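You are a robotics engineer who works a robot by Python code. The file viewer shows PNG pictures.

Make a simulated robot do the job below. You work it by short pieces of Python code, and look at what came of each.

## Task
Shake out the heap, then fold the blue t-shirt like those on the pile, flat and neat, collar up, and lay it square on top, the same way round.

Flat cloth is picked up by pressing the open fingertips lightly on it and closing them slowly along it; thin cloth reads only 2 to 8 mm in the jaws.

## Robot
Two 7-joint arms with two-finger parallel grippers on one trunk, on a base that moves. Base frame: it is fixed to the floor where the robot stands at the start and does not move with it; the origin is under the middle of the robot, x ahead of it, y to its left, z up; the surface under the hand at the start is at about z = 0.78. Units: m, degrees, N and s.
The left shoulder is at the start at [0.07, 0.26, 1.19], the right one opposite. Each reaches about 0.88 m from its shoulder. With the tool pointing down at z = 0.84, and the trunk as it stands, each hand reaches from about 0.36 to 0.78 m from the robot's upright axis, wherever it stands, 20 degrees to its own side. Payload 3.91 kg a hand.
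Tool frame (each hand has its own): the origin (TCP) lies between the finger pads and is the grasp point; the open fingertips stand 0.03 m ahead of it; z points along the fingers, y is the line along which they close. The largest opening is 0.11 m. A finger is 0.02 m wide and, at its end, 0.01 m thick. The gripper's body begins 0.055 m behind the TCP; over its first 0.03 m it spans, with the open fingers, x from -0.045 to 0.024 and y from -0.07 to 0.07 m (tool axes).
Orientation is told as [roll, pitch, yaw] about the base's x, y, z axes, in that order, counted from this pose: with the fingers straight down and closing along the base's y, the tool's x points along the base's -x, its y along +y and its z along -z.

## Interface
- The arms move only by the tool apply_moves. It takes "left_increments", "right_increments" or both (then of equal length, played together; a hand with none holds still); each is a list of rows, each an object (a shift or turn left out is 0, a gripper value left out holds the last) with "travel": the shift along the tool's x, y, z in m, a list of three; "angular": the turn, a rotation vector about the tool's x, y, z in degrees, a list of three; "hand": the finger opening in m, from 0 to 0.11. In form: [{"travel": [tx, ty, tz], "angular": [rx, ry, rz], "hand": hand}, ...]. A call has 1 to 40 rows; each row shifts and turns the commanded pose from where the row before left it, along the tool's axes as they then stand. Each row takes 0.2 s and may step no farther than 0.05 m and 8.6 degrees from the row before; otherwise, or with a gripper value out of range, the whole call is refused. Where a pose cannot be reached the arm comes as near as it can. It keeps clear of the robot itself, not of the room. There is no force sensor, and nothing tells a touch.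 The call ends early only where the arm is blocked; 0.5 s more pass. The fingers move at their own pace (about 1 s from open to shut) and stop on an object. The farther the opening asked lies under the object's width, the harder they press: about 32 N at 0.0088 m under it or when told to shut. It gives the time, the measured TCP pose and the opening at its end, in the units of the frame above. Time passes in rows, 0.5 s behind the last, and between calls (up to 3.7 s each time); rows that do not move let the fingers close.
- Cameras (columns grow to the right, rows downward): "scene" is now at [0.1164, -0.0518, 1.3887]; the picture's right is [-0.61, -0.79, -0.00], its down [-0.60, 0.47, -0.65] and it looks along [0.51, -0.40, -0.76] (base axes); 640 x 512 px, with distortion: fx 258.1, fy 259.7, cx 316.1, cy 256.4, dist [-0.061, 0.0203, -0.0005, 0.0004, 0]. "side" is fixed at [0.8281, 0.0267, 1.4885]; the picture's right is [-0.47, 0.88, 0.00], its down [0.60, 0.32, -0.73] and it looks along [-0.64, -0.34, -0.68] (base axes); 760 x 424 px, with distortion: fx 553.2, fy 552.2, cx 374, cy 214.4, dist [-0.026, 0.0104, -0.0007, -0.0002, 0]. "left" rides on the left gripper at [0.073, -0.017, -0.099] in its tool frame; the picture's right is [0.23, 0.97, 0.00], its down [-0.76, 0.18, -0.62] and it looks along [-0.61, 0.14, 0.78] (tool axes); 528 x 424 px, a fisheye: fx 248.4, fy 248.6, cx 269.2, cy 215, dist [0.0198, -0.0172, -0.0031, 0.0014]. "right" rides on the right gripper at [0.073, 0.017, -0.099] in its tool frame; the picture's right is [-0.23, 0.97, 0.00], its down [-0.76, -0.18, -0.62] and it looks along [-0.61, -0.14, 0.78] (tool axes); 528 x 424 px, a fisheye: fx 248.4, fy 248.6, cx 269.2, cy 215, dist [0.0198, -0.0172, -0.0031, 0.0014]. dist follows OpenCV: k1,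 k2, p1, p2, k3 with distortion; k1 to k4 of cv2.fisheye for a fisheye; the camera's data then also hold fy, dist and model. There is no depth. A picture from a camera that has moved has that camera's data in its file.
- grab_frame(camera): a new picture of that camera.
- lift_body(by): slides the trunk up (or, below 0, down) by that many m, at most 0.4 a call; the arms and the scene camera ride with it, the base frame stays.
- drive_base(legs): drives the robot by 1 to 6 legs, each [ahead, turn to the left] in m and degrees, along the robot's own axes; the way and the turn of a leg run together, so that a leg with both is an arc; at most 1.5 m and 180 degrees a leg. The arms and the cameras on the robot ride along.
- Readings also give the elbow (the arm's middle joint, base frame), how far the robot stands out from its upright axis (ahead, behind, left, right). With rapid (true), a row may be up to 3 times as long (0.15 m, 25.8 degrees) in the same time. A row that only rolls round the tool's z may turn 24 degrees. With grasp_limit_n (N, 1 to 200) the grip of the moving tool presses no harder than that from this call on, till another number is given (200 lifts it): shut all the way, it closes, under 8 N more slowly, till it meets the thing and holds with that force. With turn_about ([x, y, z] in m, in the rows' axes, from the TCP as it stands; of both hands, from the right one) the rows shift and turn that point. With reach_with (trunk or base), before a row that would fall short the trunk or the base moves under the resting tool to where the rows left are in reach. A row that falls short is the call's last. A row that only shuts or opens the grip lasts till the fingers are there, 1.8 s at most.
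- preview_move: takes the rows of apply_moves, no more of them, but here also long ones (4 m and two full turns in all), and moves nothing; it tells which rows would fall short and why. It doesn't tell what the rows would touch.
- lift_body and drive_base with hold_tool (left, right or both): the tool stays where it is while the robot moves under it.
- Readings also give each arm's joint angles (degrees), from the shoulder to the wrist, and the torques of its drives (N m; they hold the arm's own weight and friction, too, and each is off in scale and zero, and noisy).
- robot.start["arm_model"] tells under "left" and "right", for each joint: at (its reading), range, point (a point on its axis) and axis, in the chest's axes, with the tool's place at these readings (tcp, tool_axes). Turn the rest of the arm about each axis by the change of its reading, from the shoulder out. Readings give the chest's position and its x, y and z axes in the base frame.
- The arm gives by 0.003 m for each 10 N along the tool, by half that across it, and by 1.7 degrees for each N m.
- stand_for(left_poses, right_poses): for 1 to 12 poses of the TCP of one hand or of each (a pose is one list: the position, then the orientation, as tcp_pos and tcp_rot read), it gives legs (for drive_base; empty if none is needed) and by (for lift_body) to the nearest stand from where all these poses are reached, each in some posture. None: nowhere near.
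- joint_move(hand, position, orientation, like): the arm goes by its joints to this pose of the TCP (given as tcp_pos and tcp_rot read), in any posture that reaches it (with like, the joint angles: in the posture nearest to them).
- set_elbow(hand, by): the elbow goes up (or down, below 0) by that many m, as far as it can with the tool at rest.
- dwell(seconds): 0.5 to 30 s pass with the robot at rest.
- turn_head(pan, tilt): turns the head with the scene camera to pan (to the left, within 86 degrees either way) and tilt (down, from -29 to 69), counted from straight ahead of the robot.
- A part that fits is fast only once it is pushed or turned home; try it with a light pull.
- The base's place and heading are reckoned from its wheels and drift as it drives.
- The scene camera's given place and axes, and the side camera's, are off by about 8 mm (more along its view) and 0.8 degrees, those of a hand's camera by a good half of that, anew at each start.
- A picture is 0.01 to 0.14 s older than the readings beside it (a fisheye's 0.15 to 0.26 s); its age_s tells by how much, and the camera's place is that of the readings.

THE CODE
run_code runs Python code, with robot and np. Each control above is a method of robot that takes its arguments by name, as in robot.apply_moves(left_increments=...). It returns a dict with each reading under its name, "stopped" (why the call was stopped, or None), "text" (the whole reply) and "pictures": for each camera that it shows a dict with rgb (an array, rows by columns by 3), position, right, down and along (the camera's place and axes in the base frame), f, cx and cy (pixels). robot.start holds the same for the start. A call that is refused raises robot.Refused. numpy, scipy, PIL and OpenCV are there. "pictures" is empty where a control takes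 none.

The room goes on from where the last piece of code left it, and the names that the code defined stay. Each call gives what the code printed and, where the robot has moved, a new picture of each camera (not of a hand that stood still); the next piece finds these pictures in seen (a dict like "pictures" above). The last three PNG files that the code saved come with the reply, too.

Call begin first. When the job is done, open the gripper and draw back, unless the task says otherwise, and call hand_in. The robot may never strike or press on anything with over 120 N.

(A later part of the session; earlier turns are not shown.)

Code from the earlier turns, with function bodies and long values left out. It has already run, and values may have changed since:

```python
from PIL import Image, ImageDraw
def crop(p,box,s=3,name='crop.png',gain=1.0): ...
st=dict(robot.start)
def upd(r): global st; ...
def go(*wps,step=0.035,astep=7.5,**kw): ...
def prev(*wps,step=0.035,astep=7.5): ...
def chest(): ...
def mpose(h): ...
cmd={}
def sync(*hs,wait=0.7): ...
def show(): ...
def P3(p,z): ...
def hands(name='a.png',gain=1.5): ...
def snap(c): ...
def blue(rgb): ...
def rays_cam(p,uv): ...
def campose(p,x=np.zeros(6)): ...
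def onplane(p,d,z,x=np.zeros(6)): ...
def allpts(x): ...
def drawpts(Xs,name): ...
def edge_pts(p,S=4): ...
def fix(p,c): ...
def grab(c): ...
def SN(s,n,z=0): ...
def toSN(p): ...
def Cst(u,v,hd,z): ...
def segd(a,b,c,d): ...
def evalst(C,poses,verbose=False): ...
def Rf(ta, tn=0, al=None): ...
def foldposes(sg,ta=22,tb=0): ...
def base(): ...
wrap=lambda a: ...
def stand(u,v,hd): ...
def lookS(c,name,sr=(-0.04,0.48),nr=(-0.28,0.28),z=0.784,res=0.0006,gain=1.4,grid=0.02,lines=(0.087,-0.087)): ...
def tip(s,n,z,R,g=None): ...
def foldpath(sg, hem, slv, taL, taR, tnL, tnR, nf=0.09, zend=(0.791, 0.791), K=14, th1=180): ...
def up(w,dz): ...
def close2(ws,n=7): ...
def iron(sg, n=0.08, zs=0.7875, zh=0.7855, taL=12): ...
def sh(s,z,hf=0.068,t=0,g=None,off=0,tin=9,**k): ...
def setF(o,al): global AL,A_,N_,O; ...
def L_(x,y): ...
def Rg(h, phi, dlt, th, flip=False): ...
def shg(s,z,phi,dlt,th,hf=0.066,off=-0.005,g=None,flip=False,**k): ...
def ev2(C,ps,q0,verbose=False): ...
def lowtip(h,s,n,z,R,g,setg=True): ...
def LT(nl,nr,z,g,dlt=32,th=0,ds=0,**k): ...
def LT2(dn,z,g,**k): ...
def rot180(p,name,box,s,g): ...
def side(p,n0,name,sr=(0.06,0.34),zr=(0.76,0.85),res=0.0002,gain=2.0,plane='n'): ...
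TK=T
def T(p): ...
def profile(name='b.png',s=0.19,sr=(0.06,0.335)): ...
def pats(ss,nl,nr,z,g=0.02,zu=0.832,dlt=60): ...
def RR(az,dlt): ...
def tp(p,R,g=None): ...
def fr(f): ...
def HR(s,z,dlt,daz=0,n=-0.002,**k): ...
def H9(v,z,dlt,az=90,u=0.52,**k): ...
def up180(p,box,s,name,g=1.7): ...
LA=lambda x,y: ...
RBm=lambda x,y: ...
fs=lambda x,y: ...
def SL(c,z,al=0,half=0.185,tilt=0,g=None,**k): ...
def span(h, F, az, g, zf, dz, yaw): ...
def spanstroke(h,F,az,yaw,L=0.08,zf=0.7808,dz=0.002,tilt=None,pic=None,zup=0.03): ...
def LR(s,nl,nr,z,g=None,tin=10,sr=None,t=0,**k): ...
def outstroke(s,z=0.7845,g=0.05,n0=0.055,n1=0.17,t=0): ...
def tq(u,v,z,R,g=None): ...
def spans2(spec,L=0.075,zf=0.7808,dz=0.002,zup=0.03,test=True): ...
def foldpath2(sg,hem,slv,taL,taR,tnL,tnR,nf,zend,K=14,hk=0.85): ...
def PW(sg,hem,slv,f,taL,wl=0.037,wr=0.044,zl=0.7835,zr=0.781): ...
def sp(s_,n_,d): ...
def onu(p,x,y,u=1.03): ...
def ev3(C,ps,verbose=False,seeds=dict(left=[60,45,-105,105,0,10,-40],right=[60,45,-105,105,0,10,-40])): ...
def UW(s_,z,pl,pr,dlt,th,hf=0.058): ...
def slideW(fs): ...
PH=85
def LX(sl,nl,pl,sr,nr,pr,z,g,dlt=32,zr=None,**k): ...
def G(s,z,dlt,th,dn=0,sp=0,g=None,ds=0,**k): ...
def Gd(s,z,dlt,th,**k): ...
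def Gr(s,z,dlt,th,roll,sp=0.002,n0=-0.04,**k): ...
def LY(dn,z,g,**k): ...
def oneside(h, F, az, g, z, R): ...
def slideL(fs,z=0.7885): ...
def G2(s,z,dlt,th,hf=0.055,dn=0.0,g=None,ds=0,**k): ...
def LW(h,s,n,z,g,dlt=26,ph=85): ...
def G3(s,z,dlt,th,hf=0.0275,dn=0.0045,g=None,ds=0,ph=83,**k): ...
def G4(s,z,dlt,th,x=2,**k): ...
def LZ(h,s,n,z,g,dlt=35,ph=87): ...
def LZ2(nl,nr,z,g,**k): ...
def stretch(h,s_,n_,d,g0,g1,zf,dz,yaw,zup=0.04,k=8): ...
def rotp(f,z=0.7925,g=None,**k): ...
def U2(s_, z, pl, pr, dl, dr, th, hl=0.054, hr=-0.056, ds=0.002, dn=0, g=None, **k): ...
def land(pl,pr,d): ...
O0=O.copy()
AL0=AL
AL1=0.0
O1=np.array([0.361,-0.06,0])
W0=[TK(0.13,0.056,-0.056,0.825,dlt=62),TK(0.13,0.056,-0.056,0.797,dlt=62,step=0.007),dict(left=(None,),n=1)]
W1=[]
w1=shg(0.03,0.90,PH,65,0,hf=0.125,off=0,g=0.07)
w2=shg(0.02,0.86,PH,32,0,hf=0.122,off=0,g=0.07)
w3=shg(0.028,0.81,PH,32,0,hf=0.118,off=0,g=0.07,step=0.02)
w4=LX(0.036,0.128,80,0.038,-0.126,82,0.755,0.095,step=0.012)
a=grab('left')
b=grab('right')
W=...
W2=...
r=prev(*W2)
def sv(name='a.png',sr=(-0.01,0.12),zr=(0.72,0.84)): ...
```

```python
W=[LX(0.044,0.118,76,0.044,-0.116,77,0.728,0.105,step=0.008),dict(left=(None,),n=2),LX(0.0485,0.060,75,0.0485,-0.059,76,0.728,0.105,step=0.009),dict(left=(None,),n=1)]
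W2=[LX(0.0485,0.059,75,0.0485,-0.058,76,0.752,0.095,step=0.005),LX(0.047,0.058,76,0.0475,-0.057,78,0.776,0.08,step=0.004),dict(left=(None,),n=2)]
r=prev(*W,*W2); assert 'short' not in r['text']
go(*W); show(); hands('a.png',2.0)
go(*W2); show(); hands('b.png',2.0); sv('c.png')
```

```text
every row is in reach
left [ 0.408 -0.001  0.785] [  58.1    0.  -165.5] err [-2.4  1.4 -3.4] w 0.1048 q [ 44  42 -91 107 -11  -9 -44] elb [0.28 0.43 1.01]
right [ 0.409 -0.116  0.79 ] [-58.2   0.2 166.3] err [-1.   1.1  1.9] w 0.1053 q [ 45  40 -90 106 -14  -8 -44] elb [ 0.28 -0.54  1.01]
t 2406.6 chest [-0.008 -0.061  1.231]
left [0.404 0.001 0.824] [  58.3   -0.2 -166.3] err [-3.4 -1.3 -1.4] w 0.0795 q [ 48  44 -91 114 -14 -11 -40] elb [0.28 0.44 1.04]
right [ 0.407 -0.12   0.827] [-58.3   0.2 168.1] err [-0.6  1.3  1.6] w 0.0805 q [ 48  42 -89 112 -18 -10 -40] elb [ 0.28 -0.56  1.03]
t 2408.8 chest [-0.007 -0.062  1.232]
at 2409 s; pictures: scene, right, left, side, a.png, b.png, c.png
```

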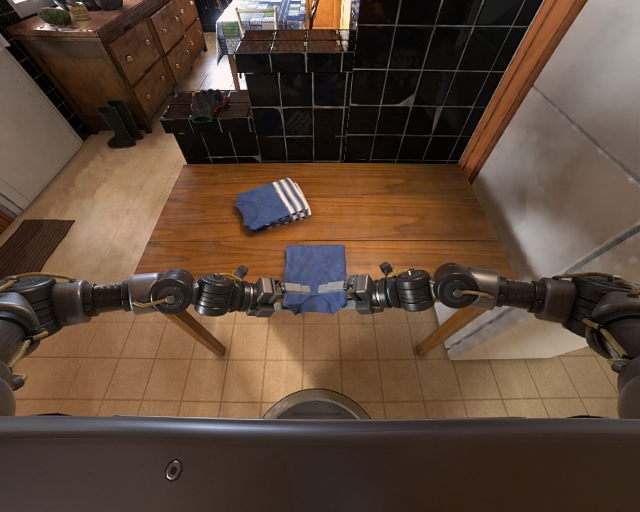

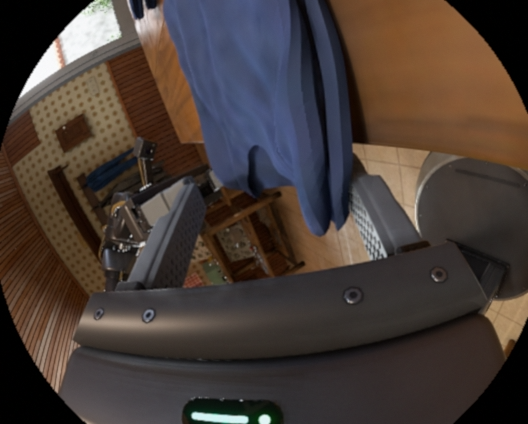

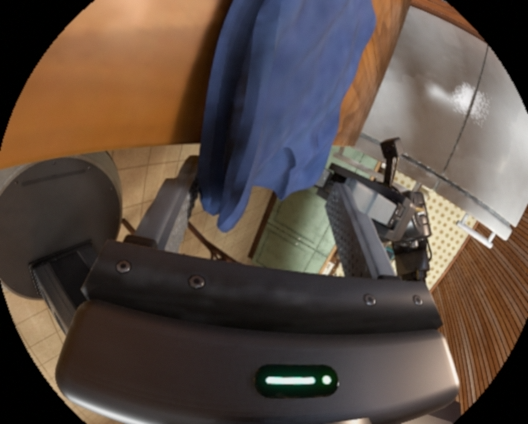

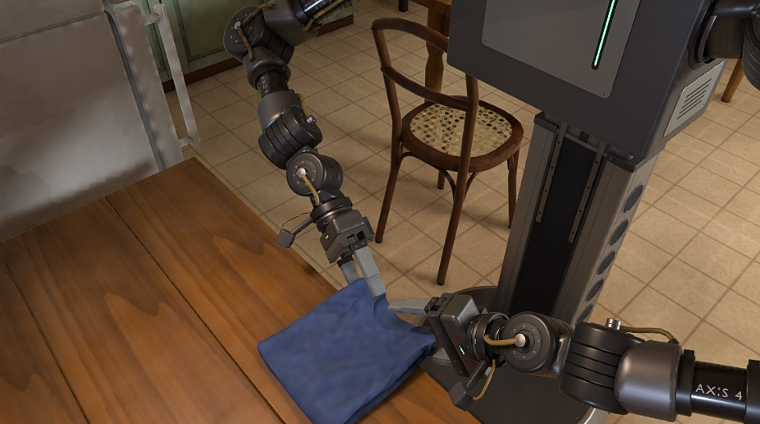

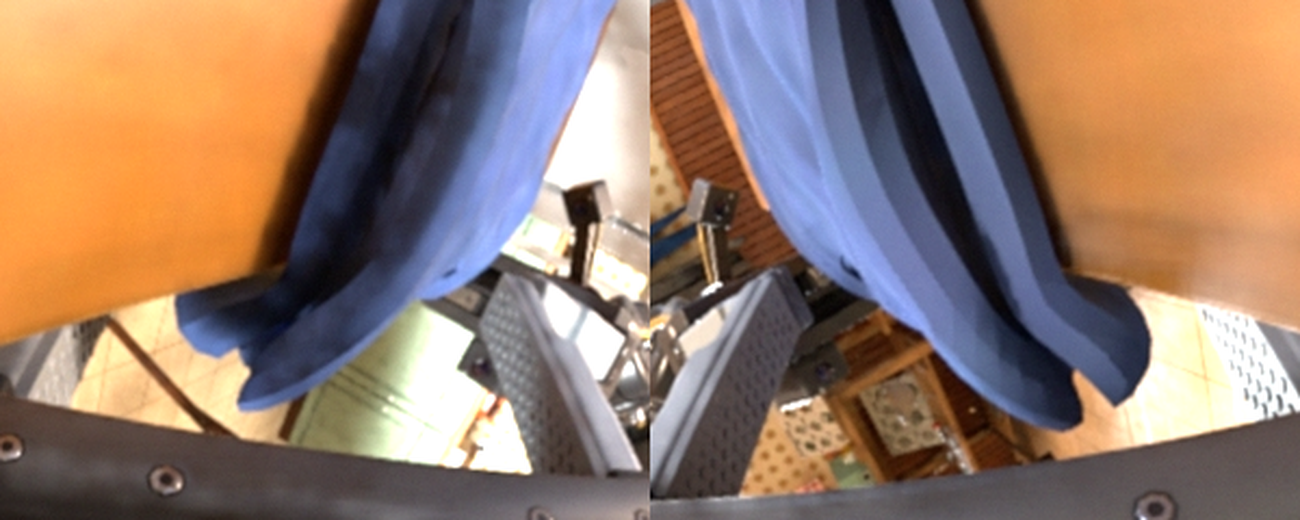

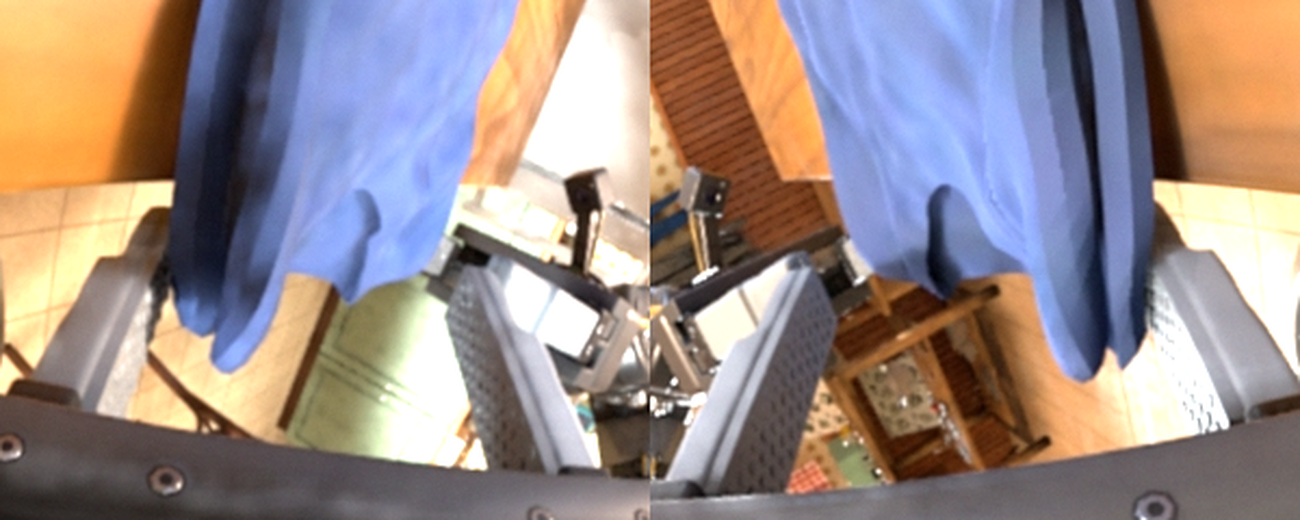

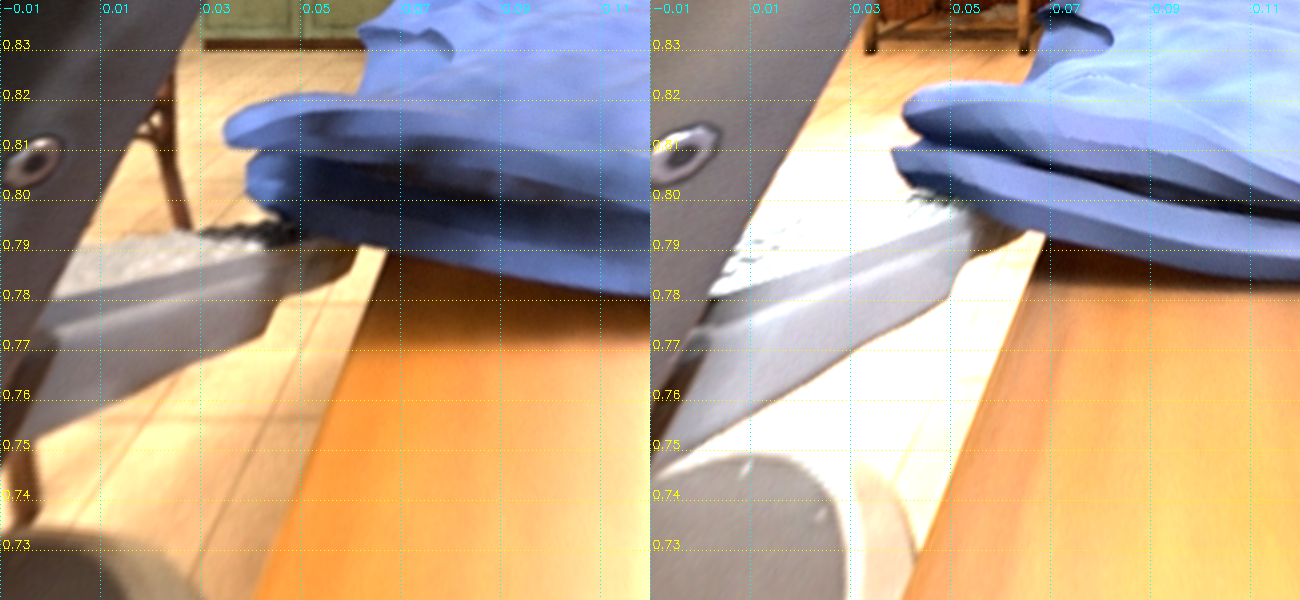

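```python
W=[LX(0.051,0.058,77,0.050,-0.056,80,0.785,0.075,dlt=30,step=0.004),LX(0.054,0.058,78,0.053,-0.056,82,0.795,0.07,dlt=28,step=0.004),dict(left=(None,),n=1),LX(0.069,0.057,78,0.066,-0.055,85,0.795,0.07,dlt=28,step=0.003),dict(left=(None,),n=2)]
r=prev(*W); assert 'short' not in r['text']
go(*W); show(); hands('b.png',2.0); sv('a.png',sr=(0.0,0.13),zr=(0.75,0.87))
c=lookS('scene','c.png',sr=(-0.04,0.29),nr=(-0.14,0.14),res=0.0004,z=0.80)
```

```text
every row is in reach
left [0.426 0.006 0.838] [  62.2   -0.2 -168.2] err [-2.2 -1.2 -2.2] w 0.0699 q [ 49  44 -90 110 -14  -3 -40] elb [0.29 0.44 1.04]
right [ 0.425 -0.123  0.842] [-62.3   0.  175.1] err [-1.4  1.9  1.9] w 0.0704 q [ 52  42 -89 106 -20   4 -42] elb [ 0.3  -0.55  1.04]
t 2411.9 chest [-0.007 -0.062  1.232]
at 2412 s; pictures: scene, right, left, side, b.png, a.png, c.png
```

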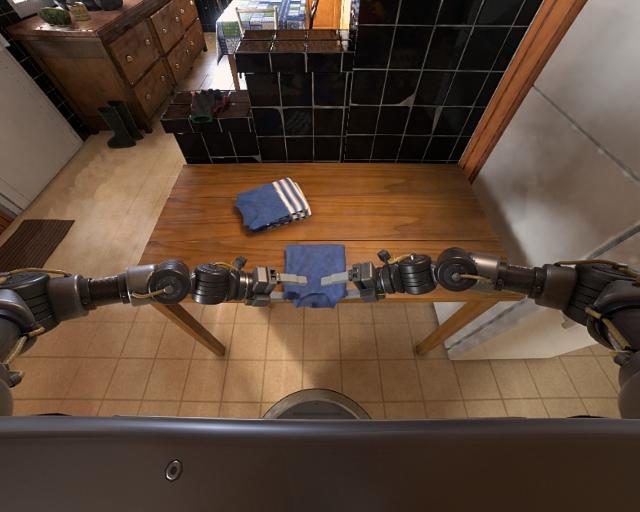

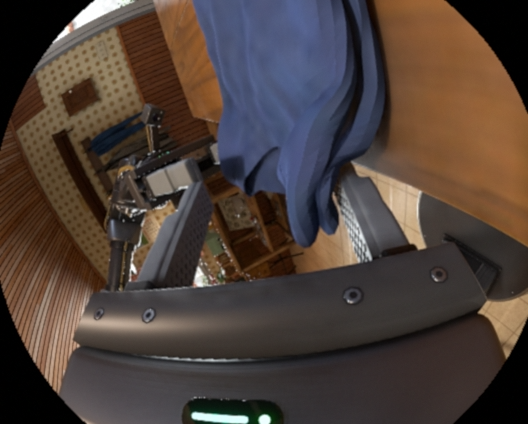

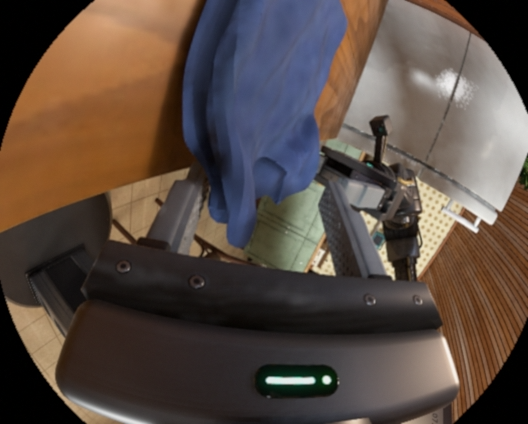

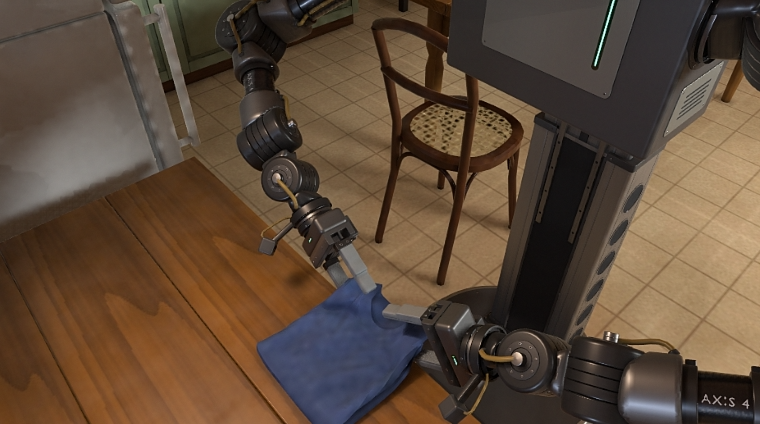

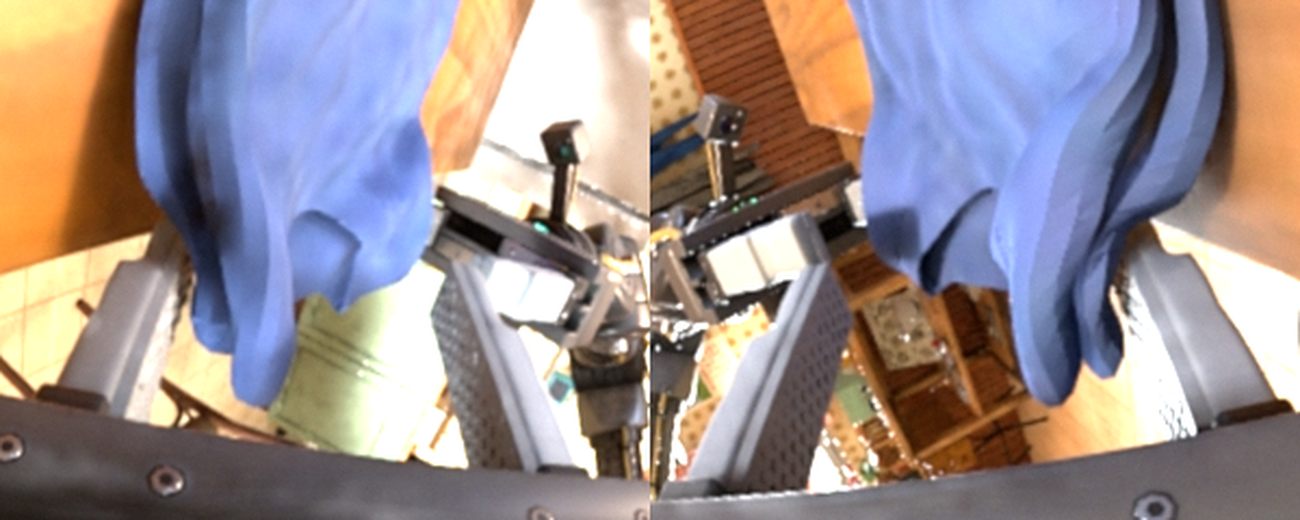

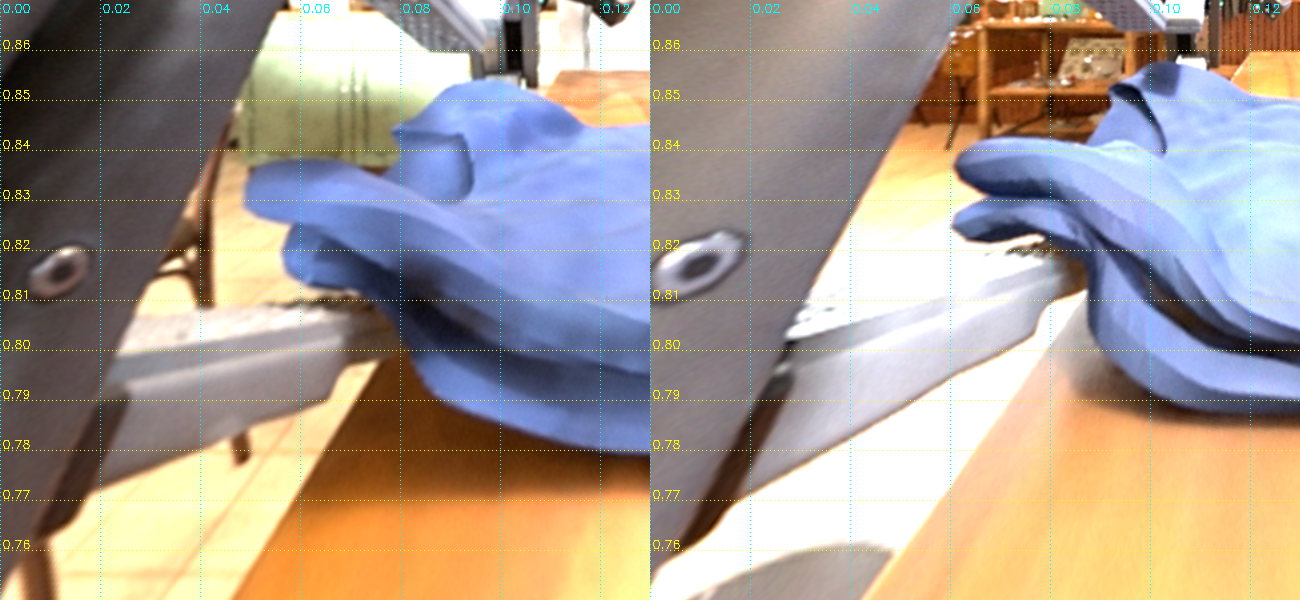

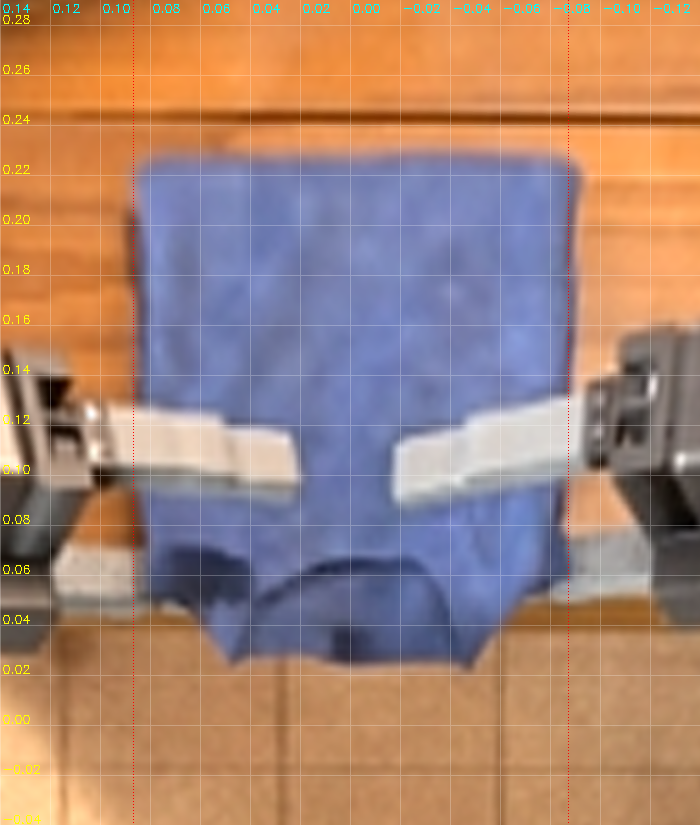

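```python
W=[dict(right=LW('right',0.066,-0.055,z_,g,d_,85)) for g,z_,d_ in ((0.06,0.795,28),(0.05,0.795,29),(0.04,0.796,30),(0.032,0.797,31),(0.025,0.798,32),(0.018,0.799,32),(0.013,0.799,32),(0.009,0.799,32))]
r=prev(*W); assert 'short' not in r['text']
go(*W,dict(right=(None,),n=2),dict(right=(None,None,0.0),n=3)); show()
crop(grab('right'),(150,40,400,290),4,'a.png',2.2)
p,R=mpose('right'); print(toSN(p+R[:,2]*0.03),(p+R[:,2]*0.03)[2])
Wl=[dict(left=LW('left',0.069,0.060,0.795,0.07,25,62),right=tip(0.060,-0.054,0.8025,Rg('right',85,31,0))),dict(left=LW('left',0.069,0.063,0.795,0.07,22,45),right=tip(0.054,-0.055,0.802,Rg('right',85,30,0))),dict(left=LW('left',0.069,0.064,0.794,0.07,18,30),right=tip(0.050,-0.055,0.802,Rg('right',85,29,0)))]
r=prev(*Wl)
print(ev3(chest(),[{h:w[h] for h in('left','right')} for w in Wl],verbose=True,seeds={h:st[h+'_joint angles'] for h in('left','right')}))
```

```text
every row is in reach
left [0.426 0.006 0.838] [  62.1   -0.2 -168.2] err [-2.4 -1.1 -2.2] w 0.0699 q [ 49  44 -90 110 -14  -3 -40] elb [0.29 0.44 1.04]
right [ 0.425 -0.136  0.82 ] [-58.1  -0.2 175. ] err [-0.1  1.8  1.5] w 0.0071 q [ 52  42 -90 105 -22   3 -42] elb [ 0.3  -0.55  1.04]
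t 2415.1 chest [-0.007 -0.062  1.232]
[ 0.066 -0.051] 0.8043469465411448
every row is in reach
left [0.424 0.011 0.839] [ 15.  38. -48. 116. -26. -19. -51.] 0.61 0.0 elb [0.17 0.41 0.94] wr [0.34 0.16 0.92]
right [ 0.419 -0.14   0.818] [ 37.  40. -67. 105. -37.   1. -50.] 0.46 0.0 elb [ 0.25 -0.55  1.  ] wr [ 0.4  -0.3   0.92]
left [0.42  0.013 0.839] [  8.  37. -56. 121.   3. -30. -61.] 0.67 0.0 elb [0.13 0.4  0.92] wr [0.3  0.14 0.91]
right [ 0.413 -0.141  0.817] [ 36.  41. -66. 105. -37.   1. -50.] 0.45 0.0 elb [ 0.25 -0.55  0.99] wr [ 0.4  -0.3   0.91]
left [0.415 0.013 0.837] [  2.  29. -62. 120.  31. -31. -79.] 0.67 0.0 elb [0.1  0.36 0.89] wr [0.26 0.1  0.9 ]
right [ 0.409 -0.141  0.817] [ 35.  41. -66. 105. -36.   2. -51.] 0.46 0.0 elb [ 0.24 -0.55  0.99] wr [ 0.39 -0.31  0.91]
[0.67, 0.46, 0.4, 0.43]
at 2415 s; pictures: scene, right, side, a.png
```

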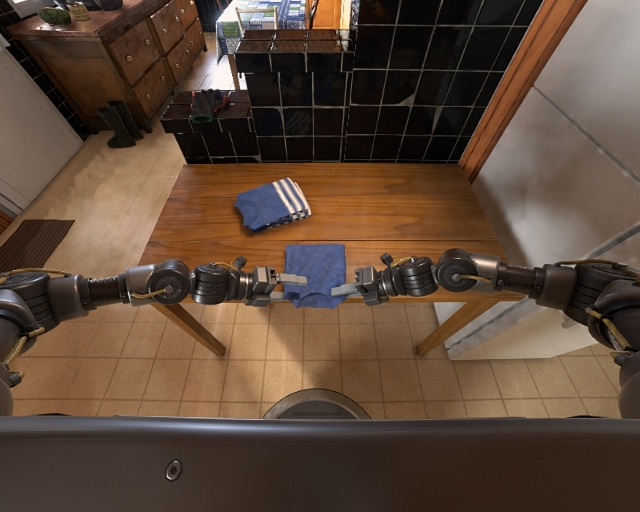

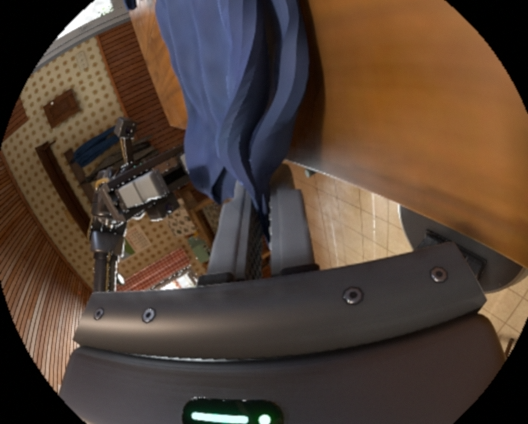

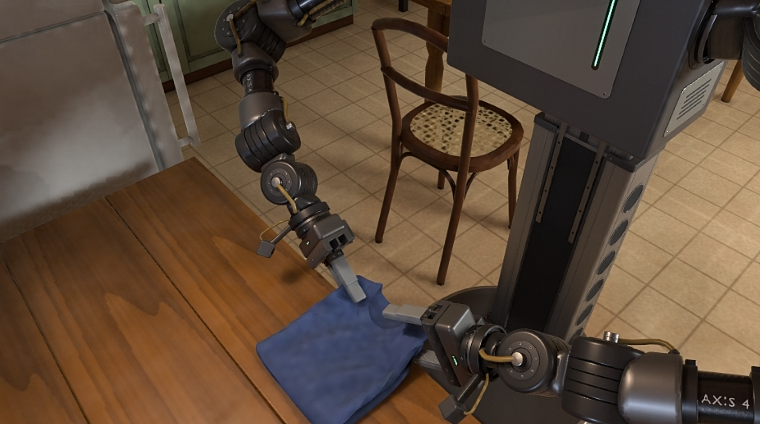

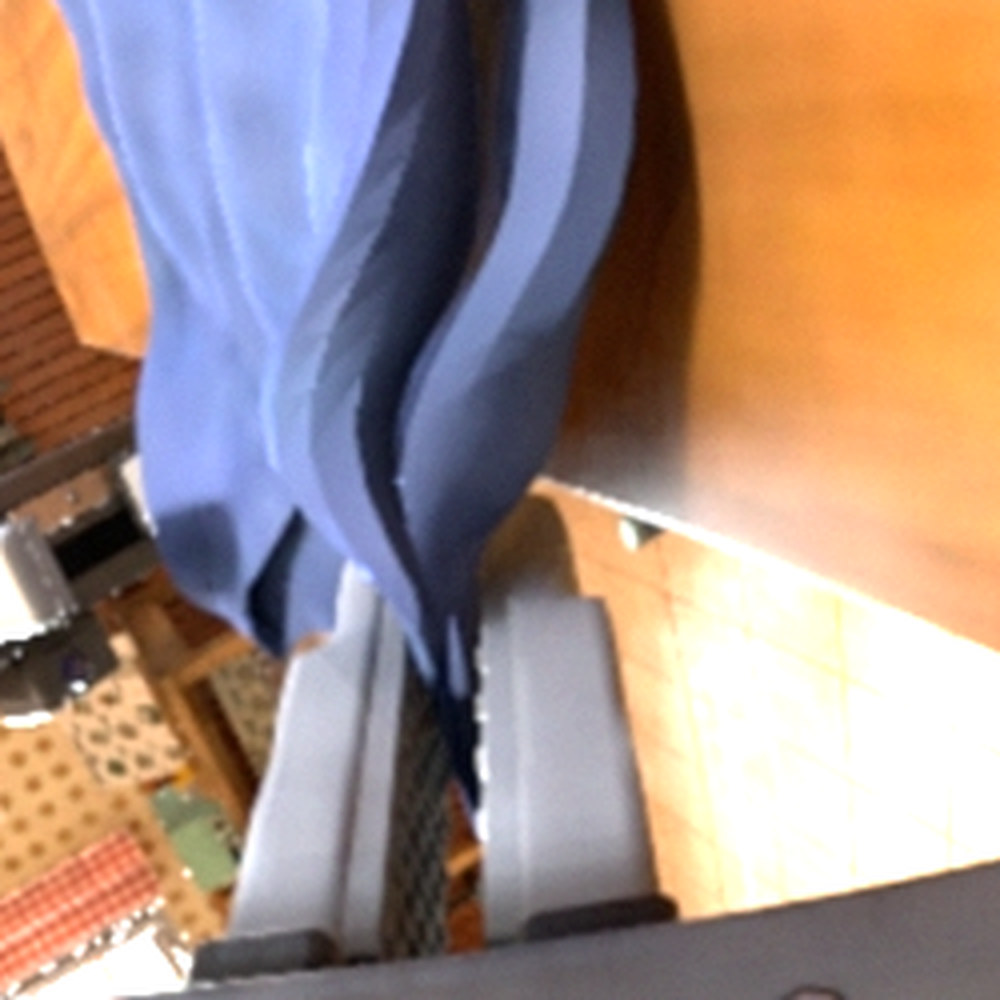

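```python
go(*Wl,dict(left=(None,),n=2),step=0.006,astep=4); show()
crop(grab('left'),(110,20,400,290),3.8,'a.png',2.0)
crop(grab('right'),(150,40,400,290),4,'b.png',2.2)
c=lookS('scene','c.png',sr=(-0.04,0.29),nr=(-0.14,0.14),res=0.0004,z=0.80)
```

```text
left [0.411 0.014 0.835] [  71.9   -0.4 -120.2] err [-3.3  1.3 -1.2] w 0.07 q [ 14  33 -81 120  46 -32 -75] elb [0.15 0.38 0.91]
right [ 0.408 -0.139  0.818] [-60.9   0.1 174.9] err [-0.9  2.2  1.7] w 0.0071 q [ 49  44 -90 107 -19   3 -45] elb [ 0.28 -0.56  1.04]
t 2418.4 chest [-0.007 -0.062  1.232]
at 2419 s; pictures: scene, right, left, side, a.png, b.png, c.png
```

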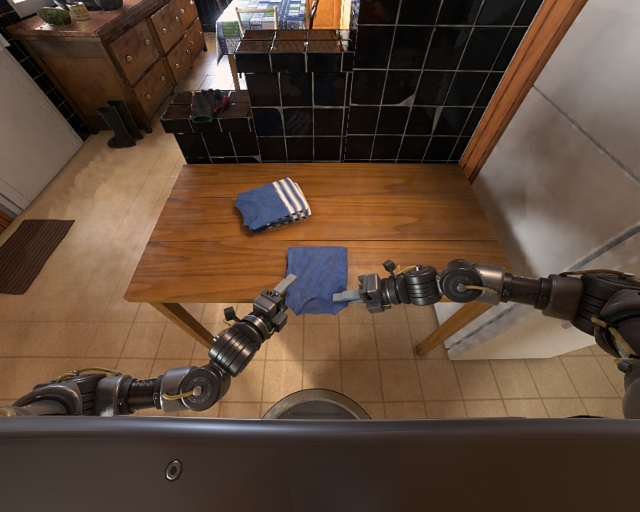

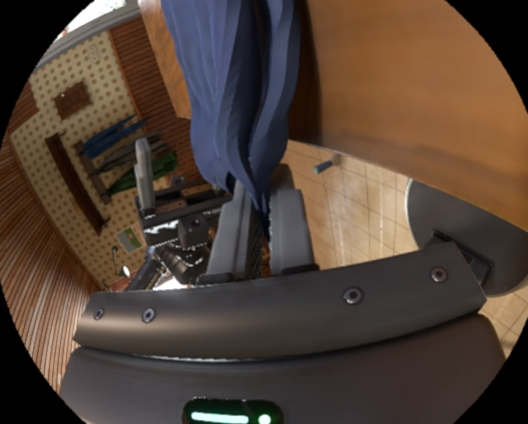

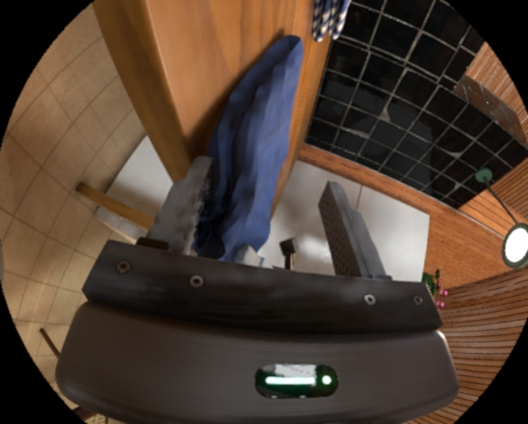

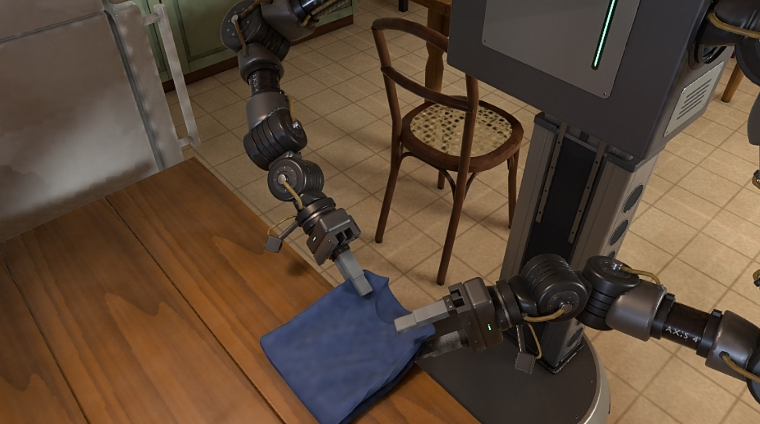

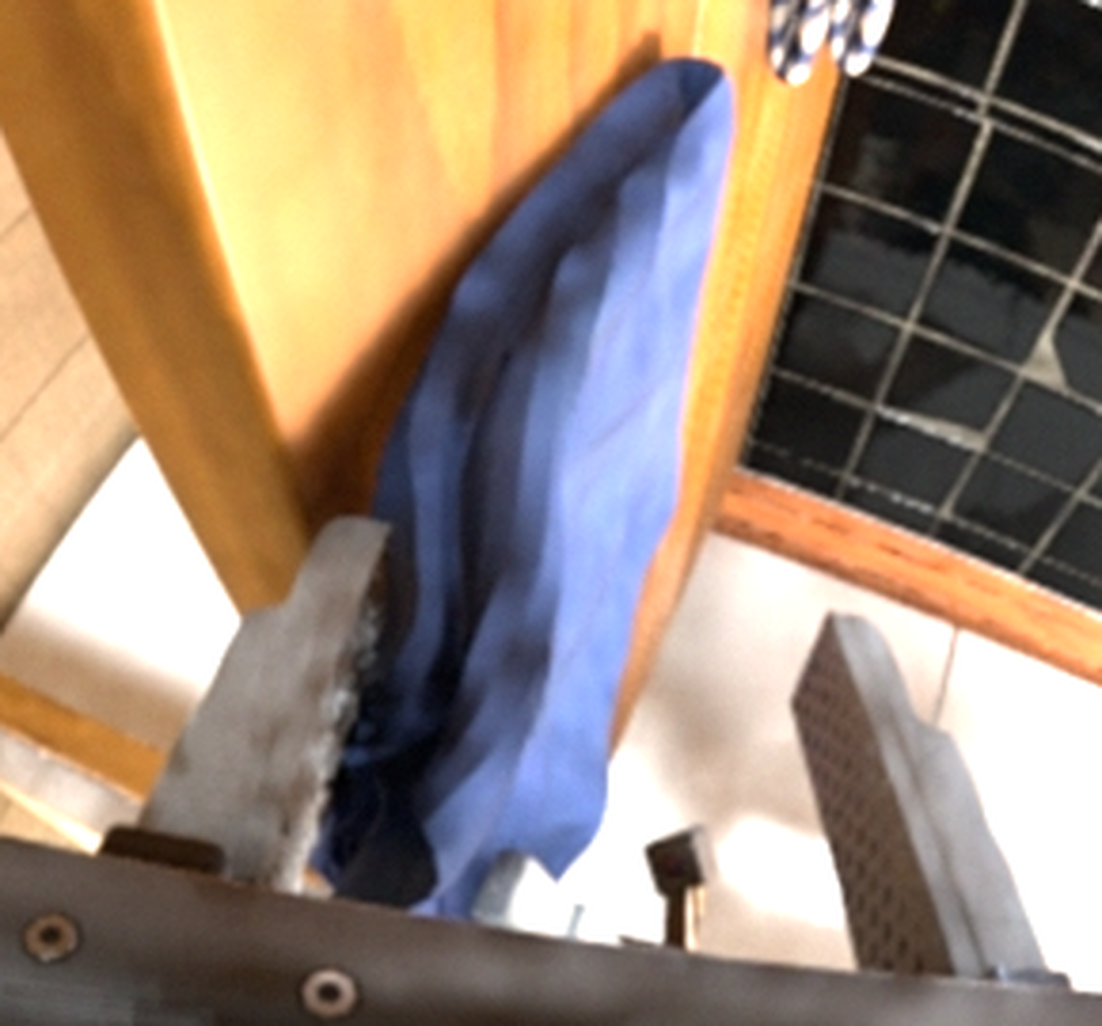

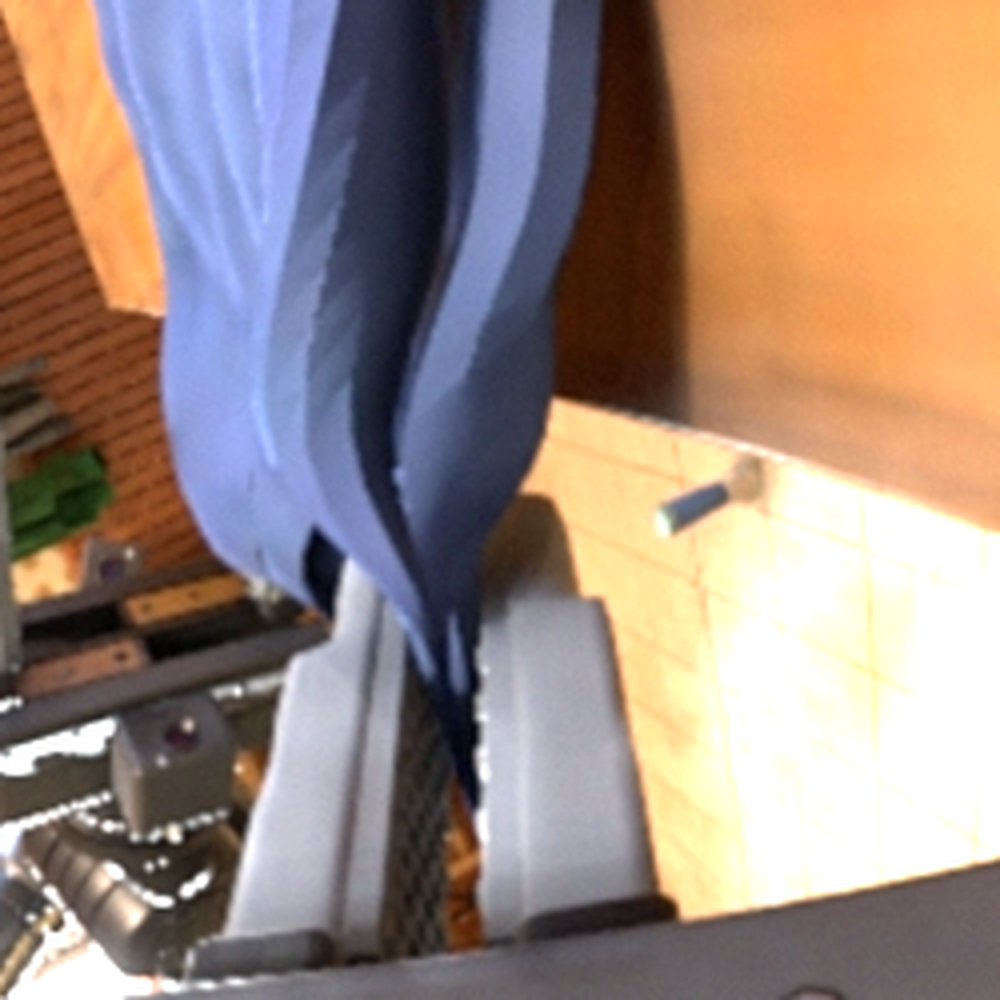

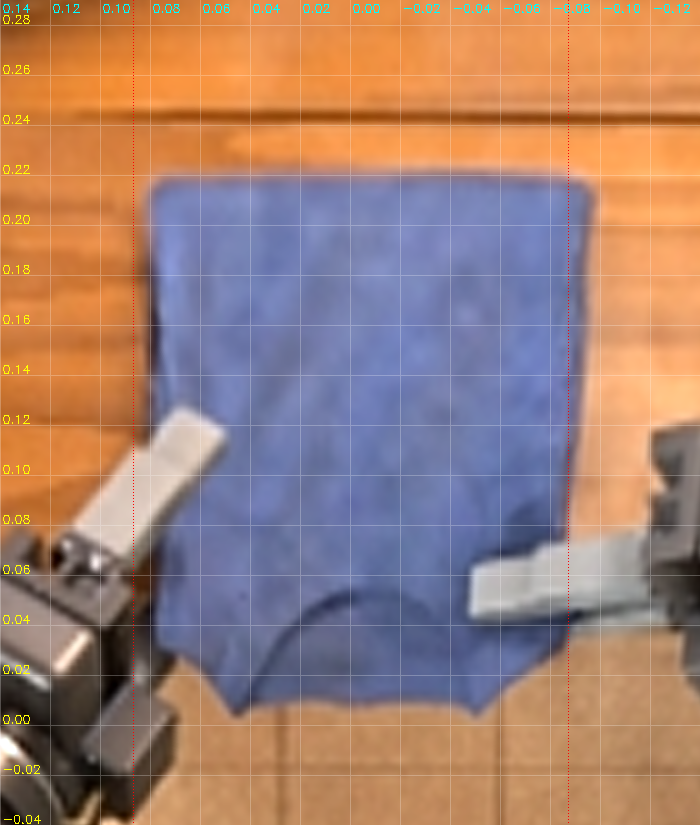

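```python
W=[dict(left=LW('left',0.069,0.061,z_,g,18,30)) for g,z_ in ((0.06,0.794),(0.05,0.794),(0.04,0.795),(0.032,0.796),(0.025,0.797),(0.018,0.798),(0.013,0.798),(0.009,0.798))]
r=prev(*W); assert 'short' not in r['text']
go(*W,dict(left=(None,),n=2),dict(left=(None,None,0.0),n=3)); show()
crop(grab('left'),(150,20,400,290),3.8,'a.png',2.2)
p=grab('side'); crop(p,(250,250,470,424),5,'b.png',1.8)
c=lookS('scene','c.png',sr=(-0.04,0.29),nr=(-0.14,0.14),res=0.0004,z=0.80)
for h in ('left','right'):
    p,R=cmd[h][0],cmd[h][1]; print(h,toSN(p+R[:,2]*0.03),(p+R[:,2]*0.03)[2])
    p,R=mpose(h); print(h,toSN(p+R[:,2]*0.03),(p+R[:,2]*0.03)[2])
```

```text
every row is in reach
left [0.402 0.015 0.811] [  71.9   -0.3 -120.2] err [-4.3  0.1 -0.8] w 0.0064 q [ 13  33 -82 116  46 -28 -73] elb [0.14 0.38 0.91]
right [ 0.408 -0.139  0.818] [-60.9   0.1 174.9] err [-1.   2.2  1.7] w 0.0071 q [ 49  44 -90 107 -19   3 -45] elb [ 0.28 -0.56  1.04]
t 2421.4 chest [-0.007 -0.062  1.232]
left [0.07 0.06] 0.8022797543233282
left [0.066 0.06 ] 0.8014798348713469
right [ 0.05  -0.055] 0.802
right [ 0.049 -0.053] 0.803609960809224
at 2421 s; pictures: scene, left, side, a.png, b.png, c.png
```

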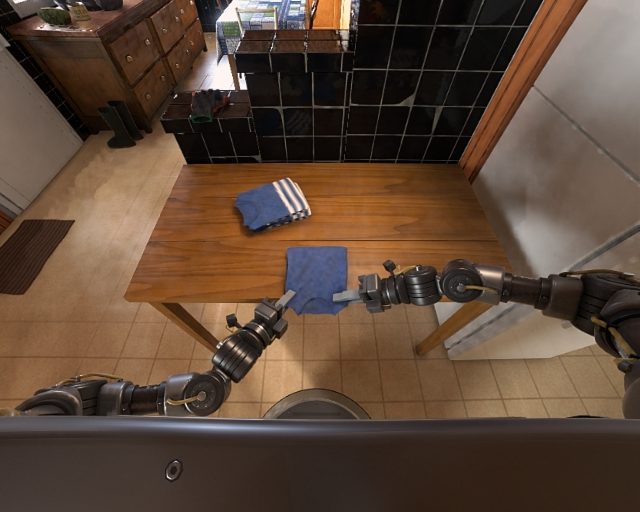

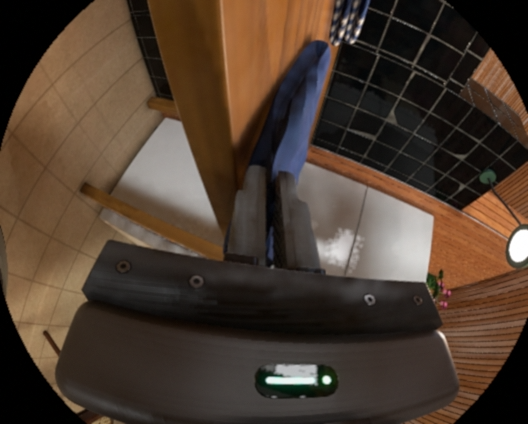

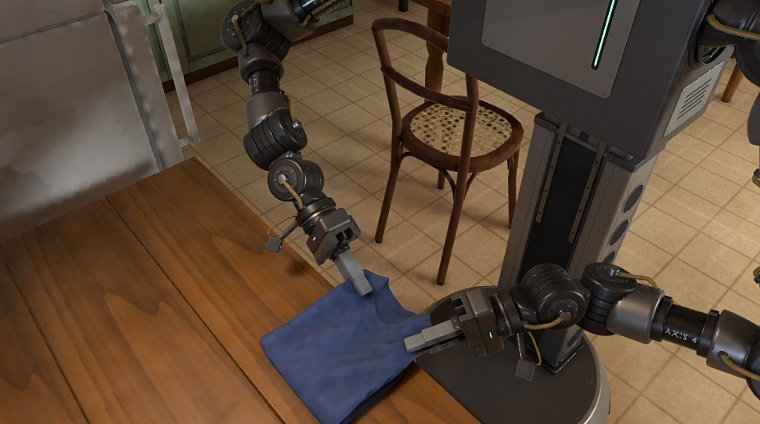

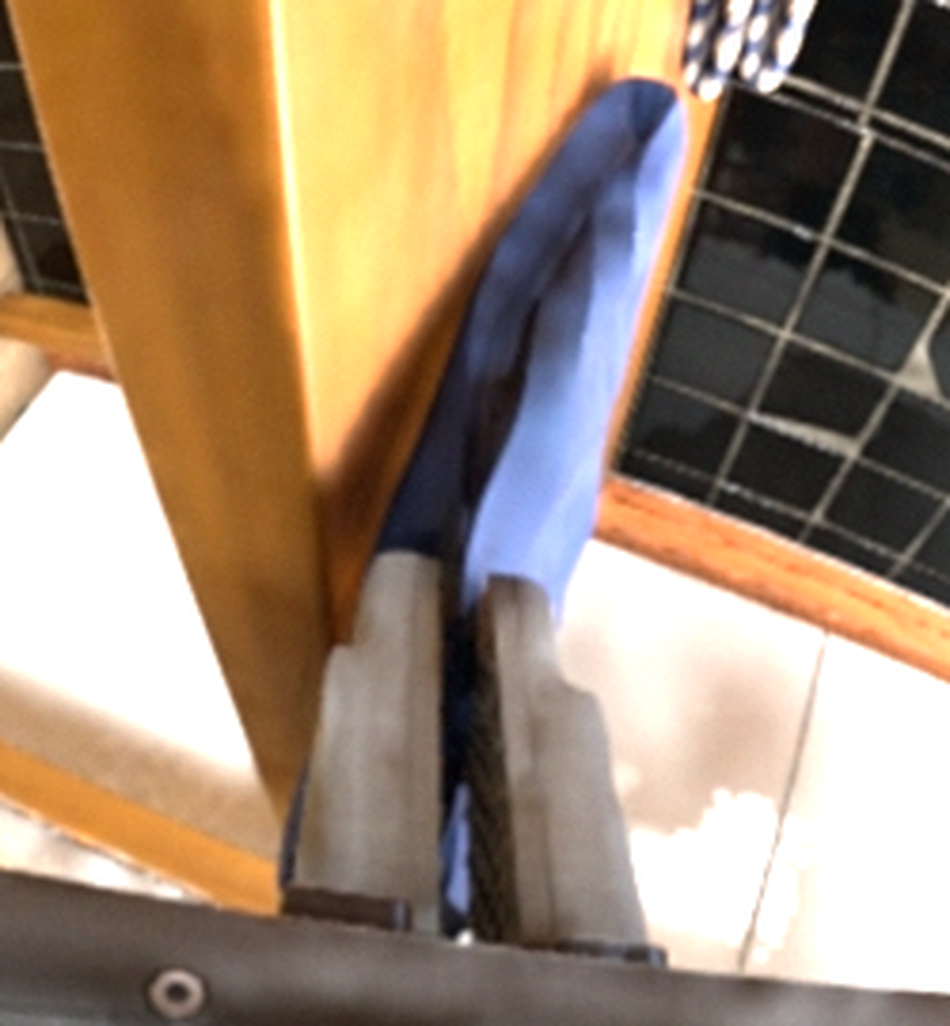

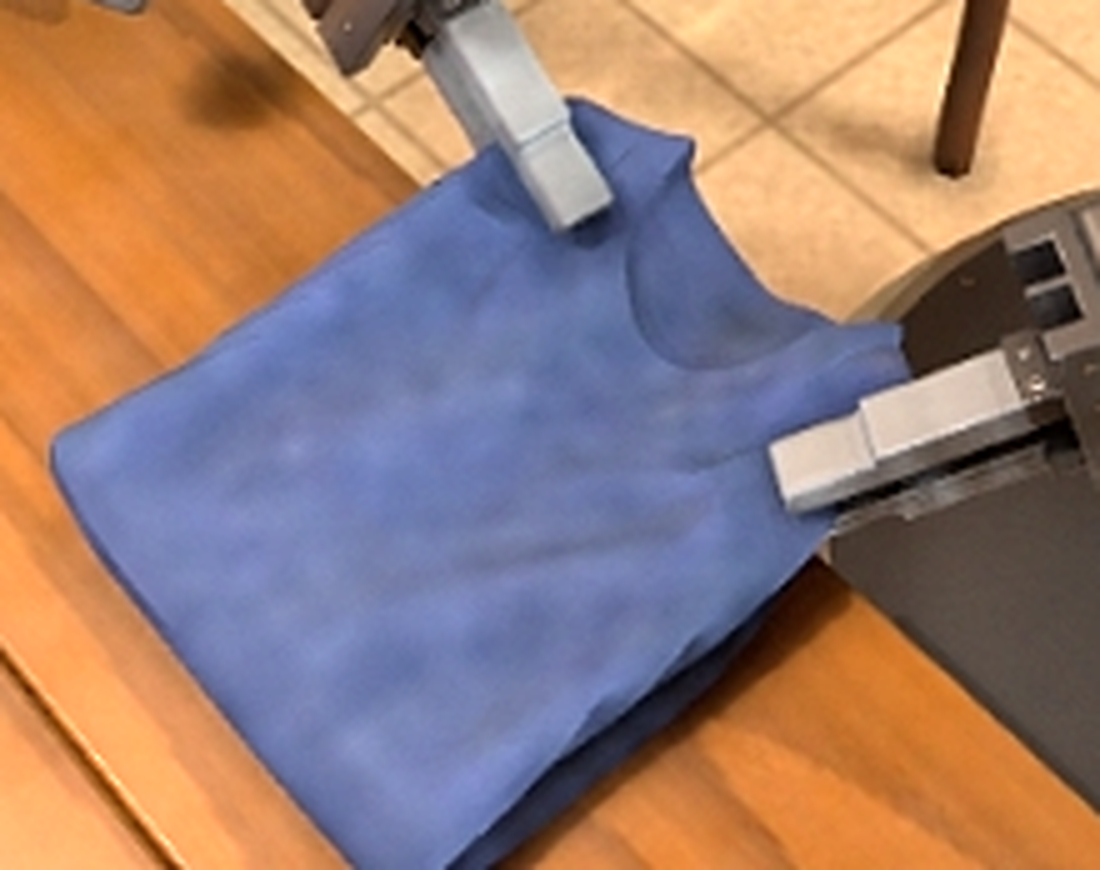

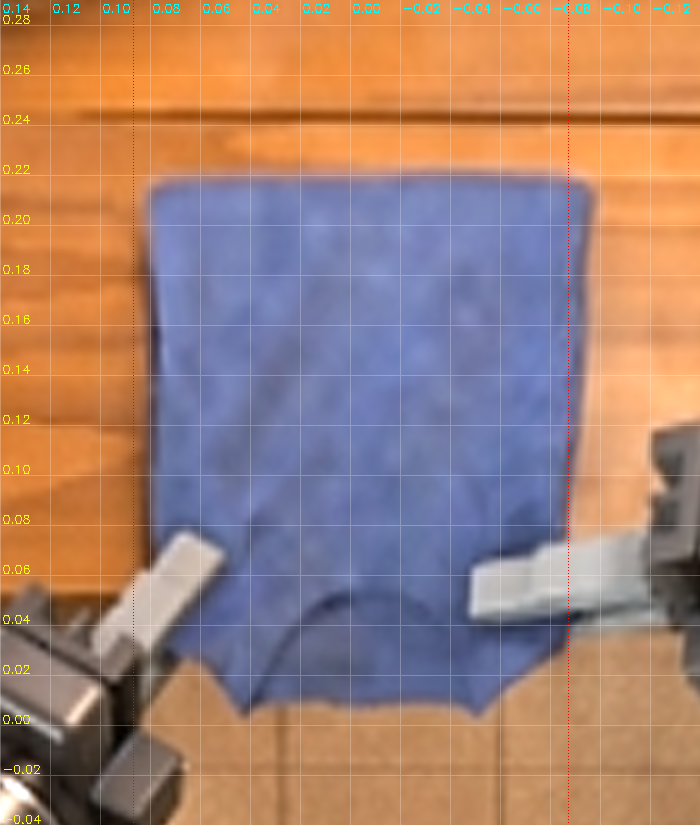

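```python
def K(s_,z,th,dl,dr,dn=0.0,sp_=0.0,ds=0.018,g=None,pl=30,pr=85,**k):
    return U2(s_,z,pl,pr,dl,dr,th,hl=0.065+sp_,hr=-0.050-sp_,ds=ds,dn=dn,g=g,**k)
DN=-0.005
W=[K(0.050,0.822,10,13,24,dn=DN),K(0.058,0.855,25,8,17,dn=DN),K(0.085,0.905,46,4,10,dn=DN)]
W2=[K(0.125,0.945,66,2,6,dn=DN),K(0.17,0.972,82,1,4,dn=DN),K(0.19,1.00,88,0,3,dn=DN),K(0.19,1.045,88,0,3,dn=DN)]
r=prev(*W,*W2)
print(ev3(chest(),[{h:w[h] for h in('left','right')} for w in W+W2],verbose=True,seeds={h:st[h+'_joint angles'] for h in('left','right')}))
```

```text
every row is in reach
left [0.405 0.015 0.83 ] [  3.  31. -62. 122.  29. -34. -72.] 0.69 0.0 elb [0.1  0.37 0.89] wr [0.25 0.11 0.9 ]
right [ 0.411 -0.142  0.834] [ 37.  42. -67. 103. -36.  10. -42.] 0.45 0.0 elb [ 0.25 -0.55  1.  ] wr [ 0.41 -0.32  0.91]
left [0.414 0.015 0.862] [  9.  32. -59. 129.  16. -51. -54.] 0.78 0.0 elb [0.13 0.38 0.9 ] wr [0.28 0.11 0.95]
right [ 0.42  -0.144  0.864] [ 39.  42. -67. 101. -36.  21. -27.] 0.45 0.0 elb [ 0.26 -0.56  1.01] wr [ 0.43 -0.32  0.92]
left [0.442 0.015 0.912] [ 57.  38. -82. 132. -44. -56.  43.] 0.82 0.0 elb [0.34 0.4  1.06] wr [0.34 0.11 1.04]
right [ 0.448 -0.144  0.91 ] [ 43.  42. -65.  99. -34.  29.  -3.] 0.44 0.0 elb [ 0.27 -0.55  1.02] wr [ 0.46 -0.33  0.95]
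left [0.484 0.015 0.953] [ 83.  35. -94. 122. -52. -25.  70.] 0.69 0.0 elb [0.39 0.38 1.19] wr [0.42 0.11 1.11]
right [ 0.488 -0.145  0.949] [ 48.  40. -65.  94. -34.  34.  21.] 0.44 0.0 elb [ 0.3  -0.55  1.03] wr [ 0.5  -0.33  0.97]
left [0.53  0.015 0.98 ] [ 92.  31. -97. 105. -53.   2.  72.] 0.66 0.0 elb [0.41 0.36 1.24] wr [0.51 0.11 1.14]
right [ 0.533 -0.145  0.975] [ 54.  37. -66.  86. -34.  40.  39.] 0.45 0.0 elb [ 0.32 -0.53  1.05] wr [ 0.54 -0.33  0.99]
left [0.551 0.015 1.008] [  97.   28. -100.   97.  -53.   13.   73.] 0.68 0.0 elb [0.41 0.35 1.27] wr [0.54 0.11 1.17]
right [ 0.552 -0.145  1.003] [ 57.  36. -66.  85. -34.  41.  47.] 0.45 0.0 elb [ 0.34 -0.53  1.07] wr [ 0.56 -0.33  1.02]
left [0.551 0.015 1.053] [ 103.   28. -101.   98.  -54.   17.   77.] 0.68 0.0 elb [0.41 0.35 1.3 ] wr [0.54 0.11 1.22]
right [ 0.552 -0.145  1.048] [ 60.  38. -65.  89. -33.  39.  53.] 0.44 0.0 elb [ 0.34 -0.54  1.09] wr [ 0.56 -0.33  1.06]
[0.82, 0.45, 0.56, 0.45]
at 2421 s; pictures: scene, side
```

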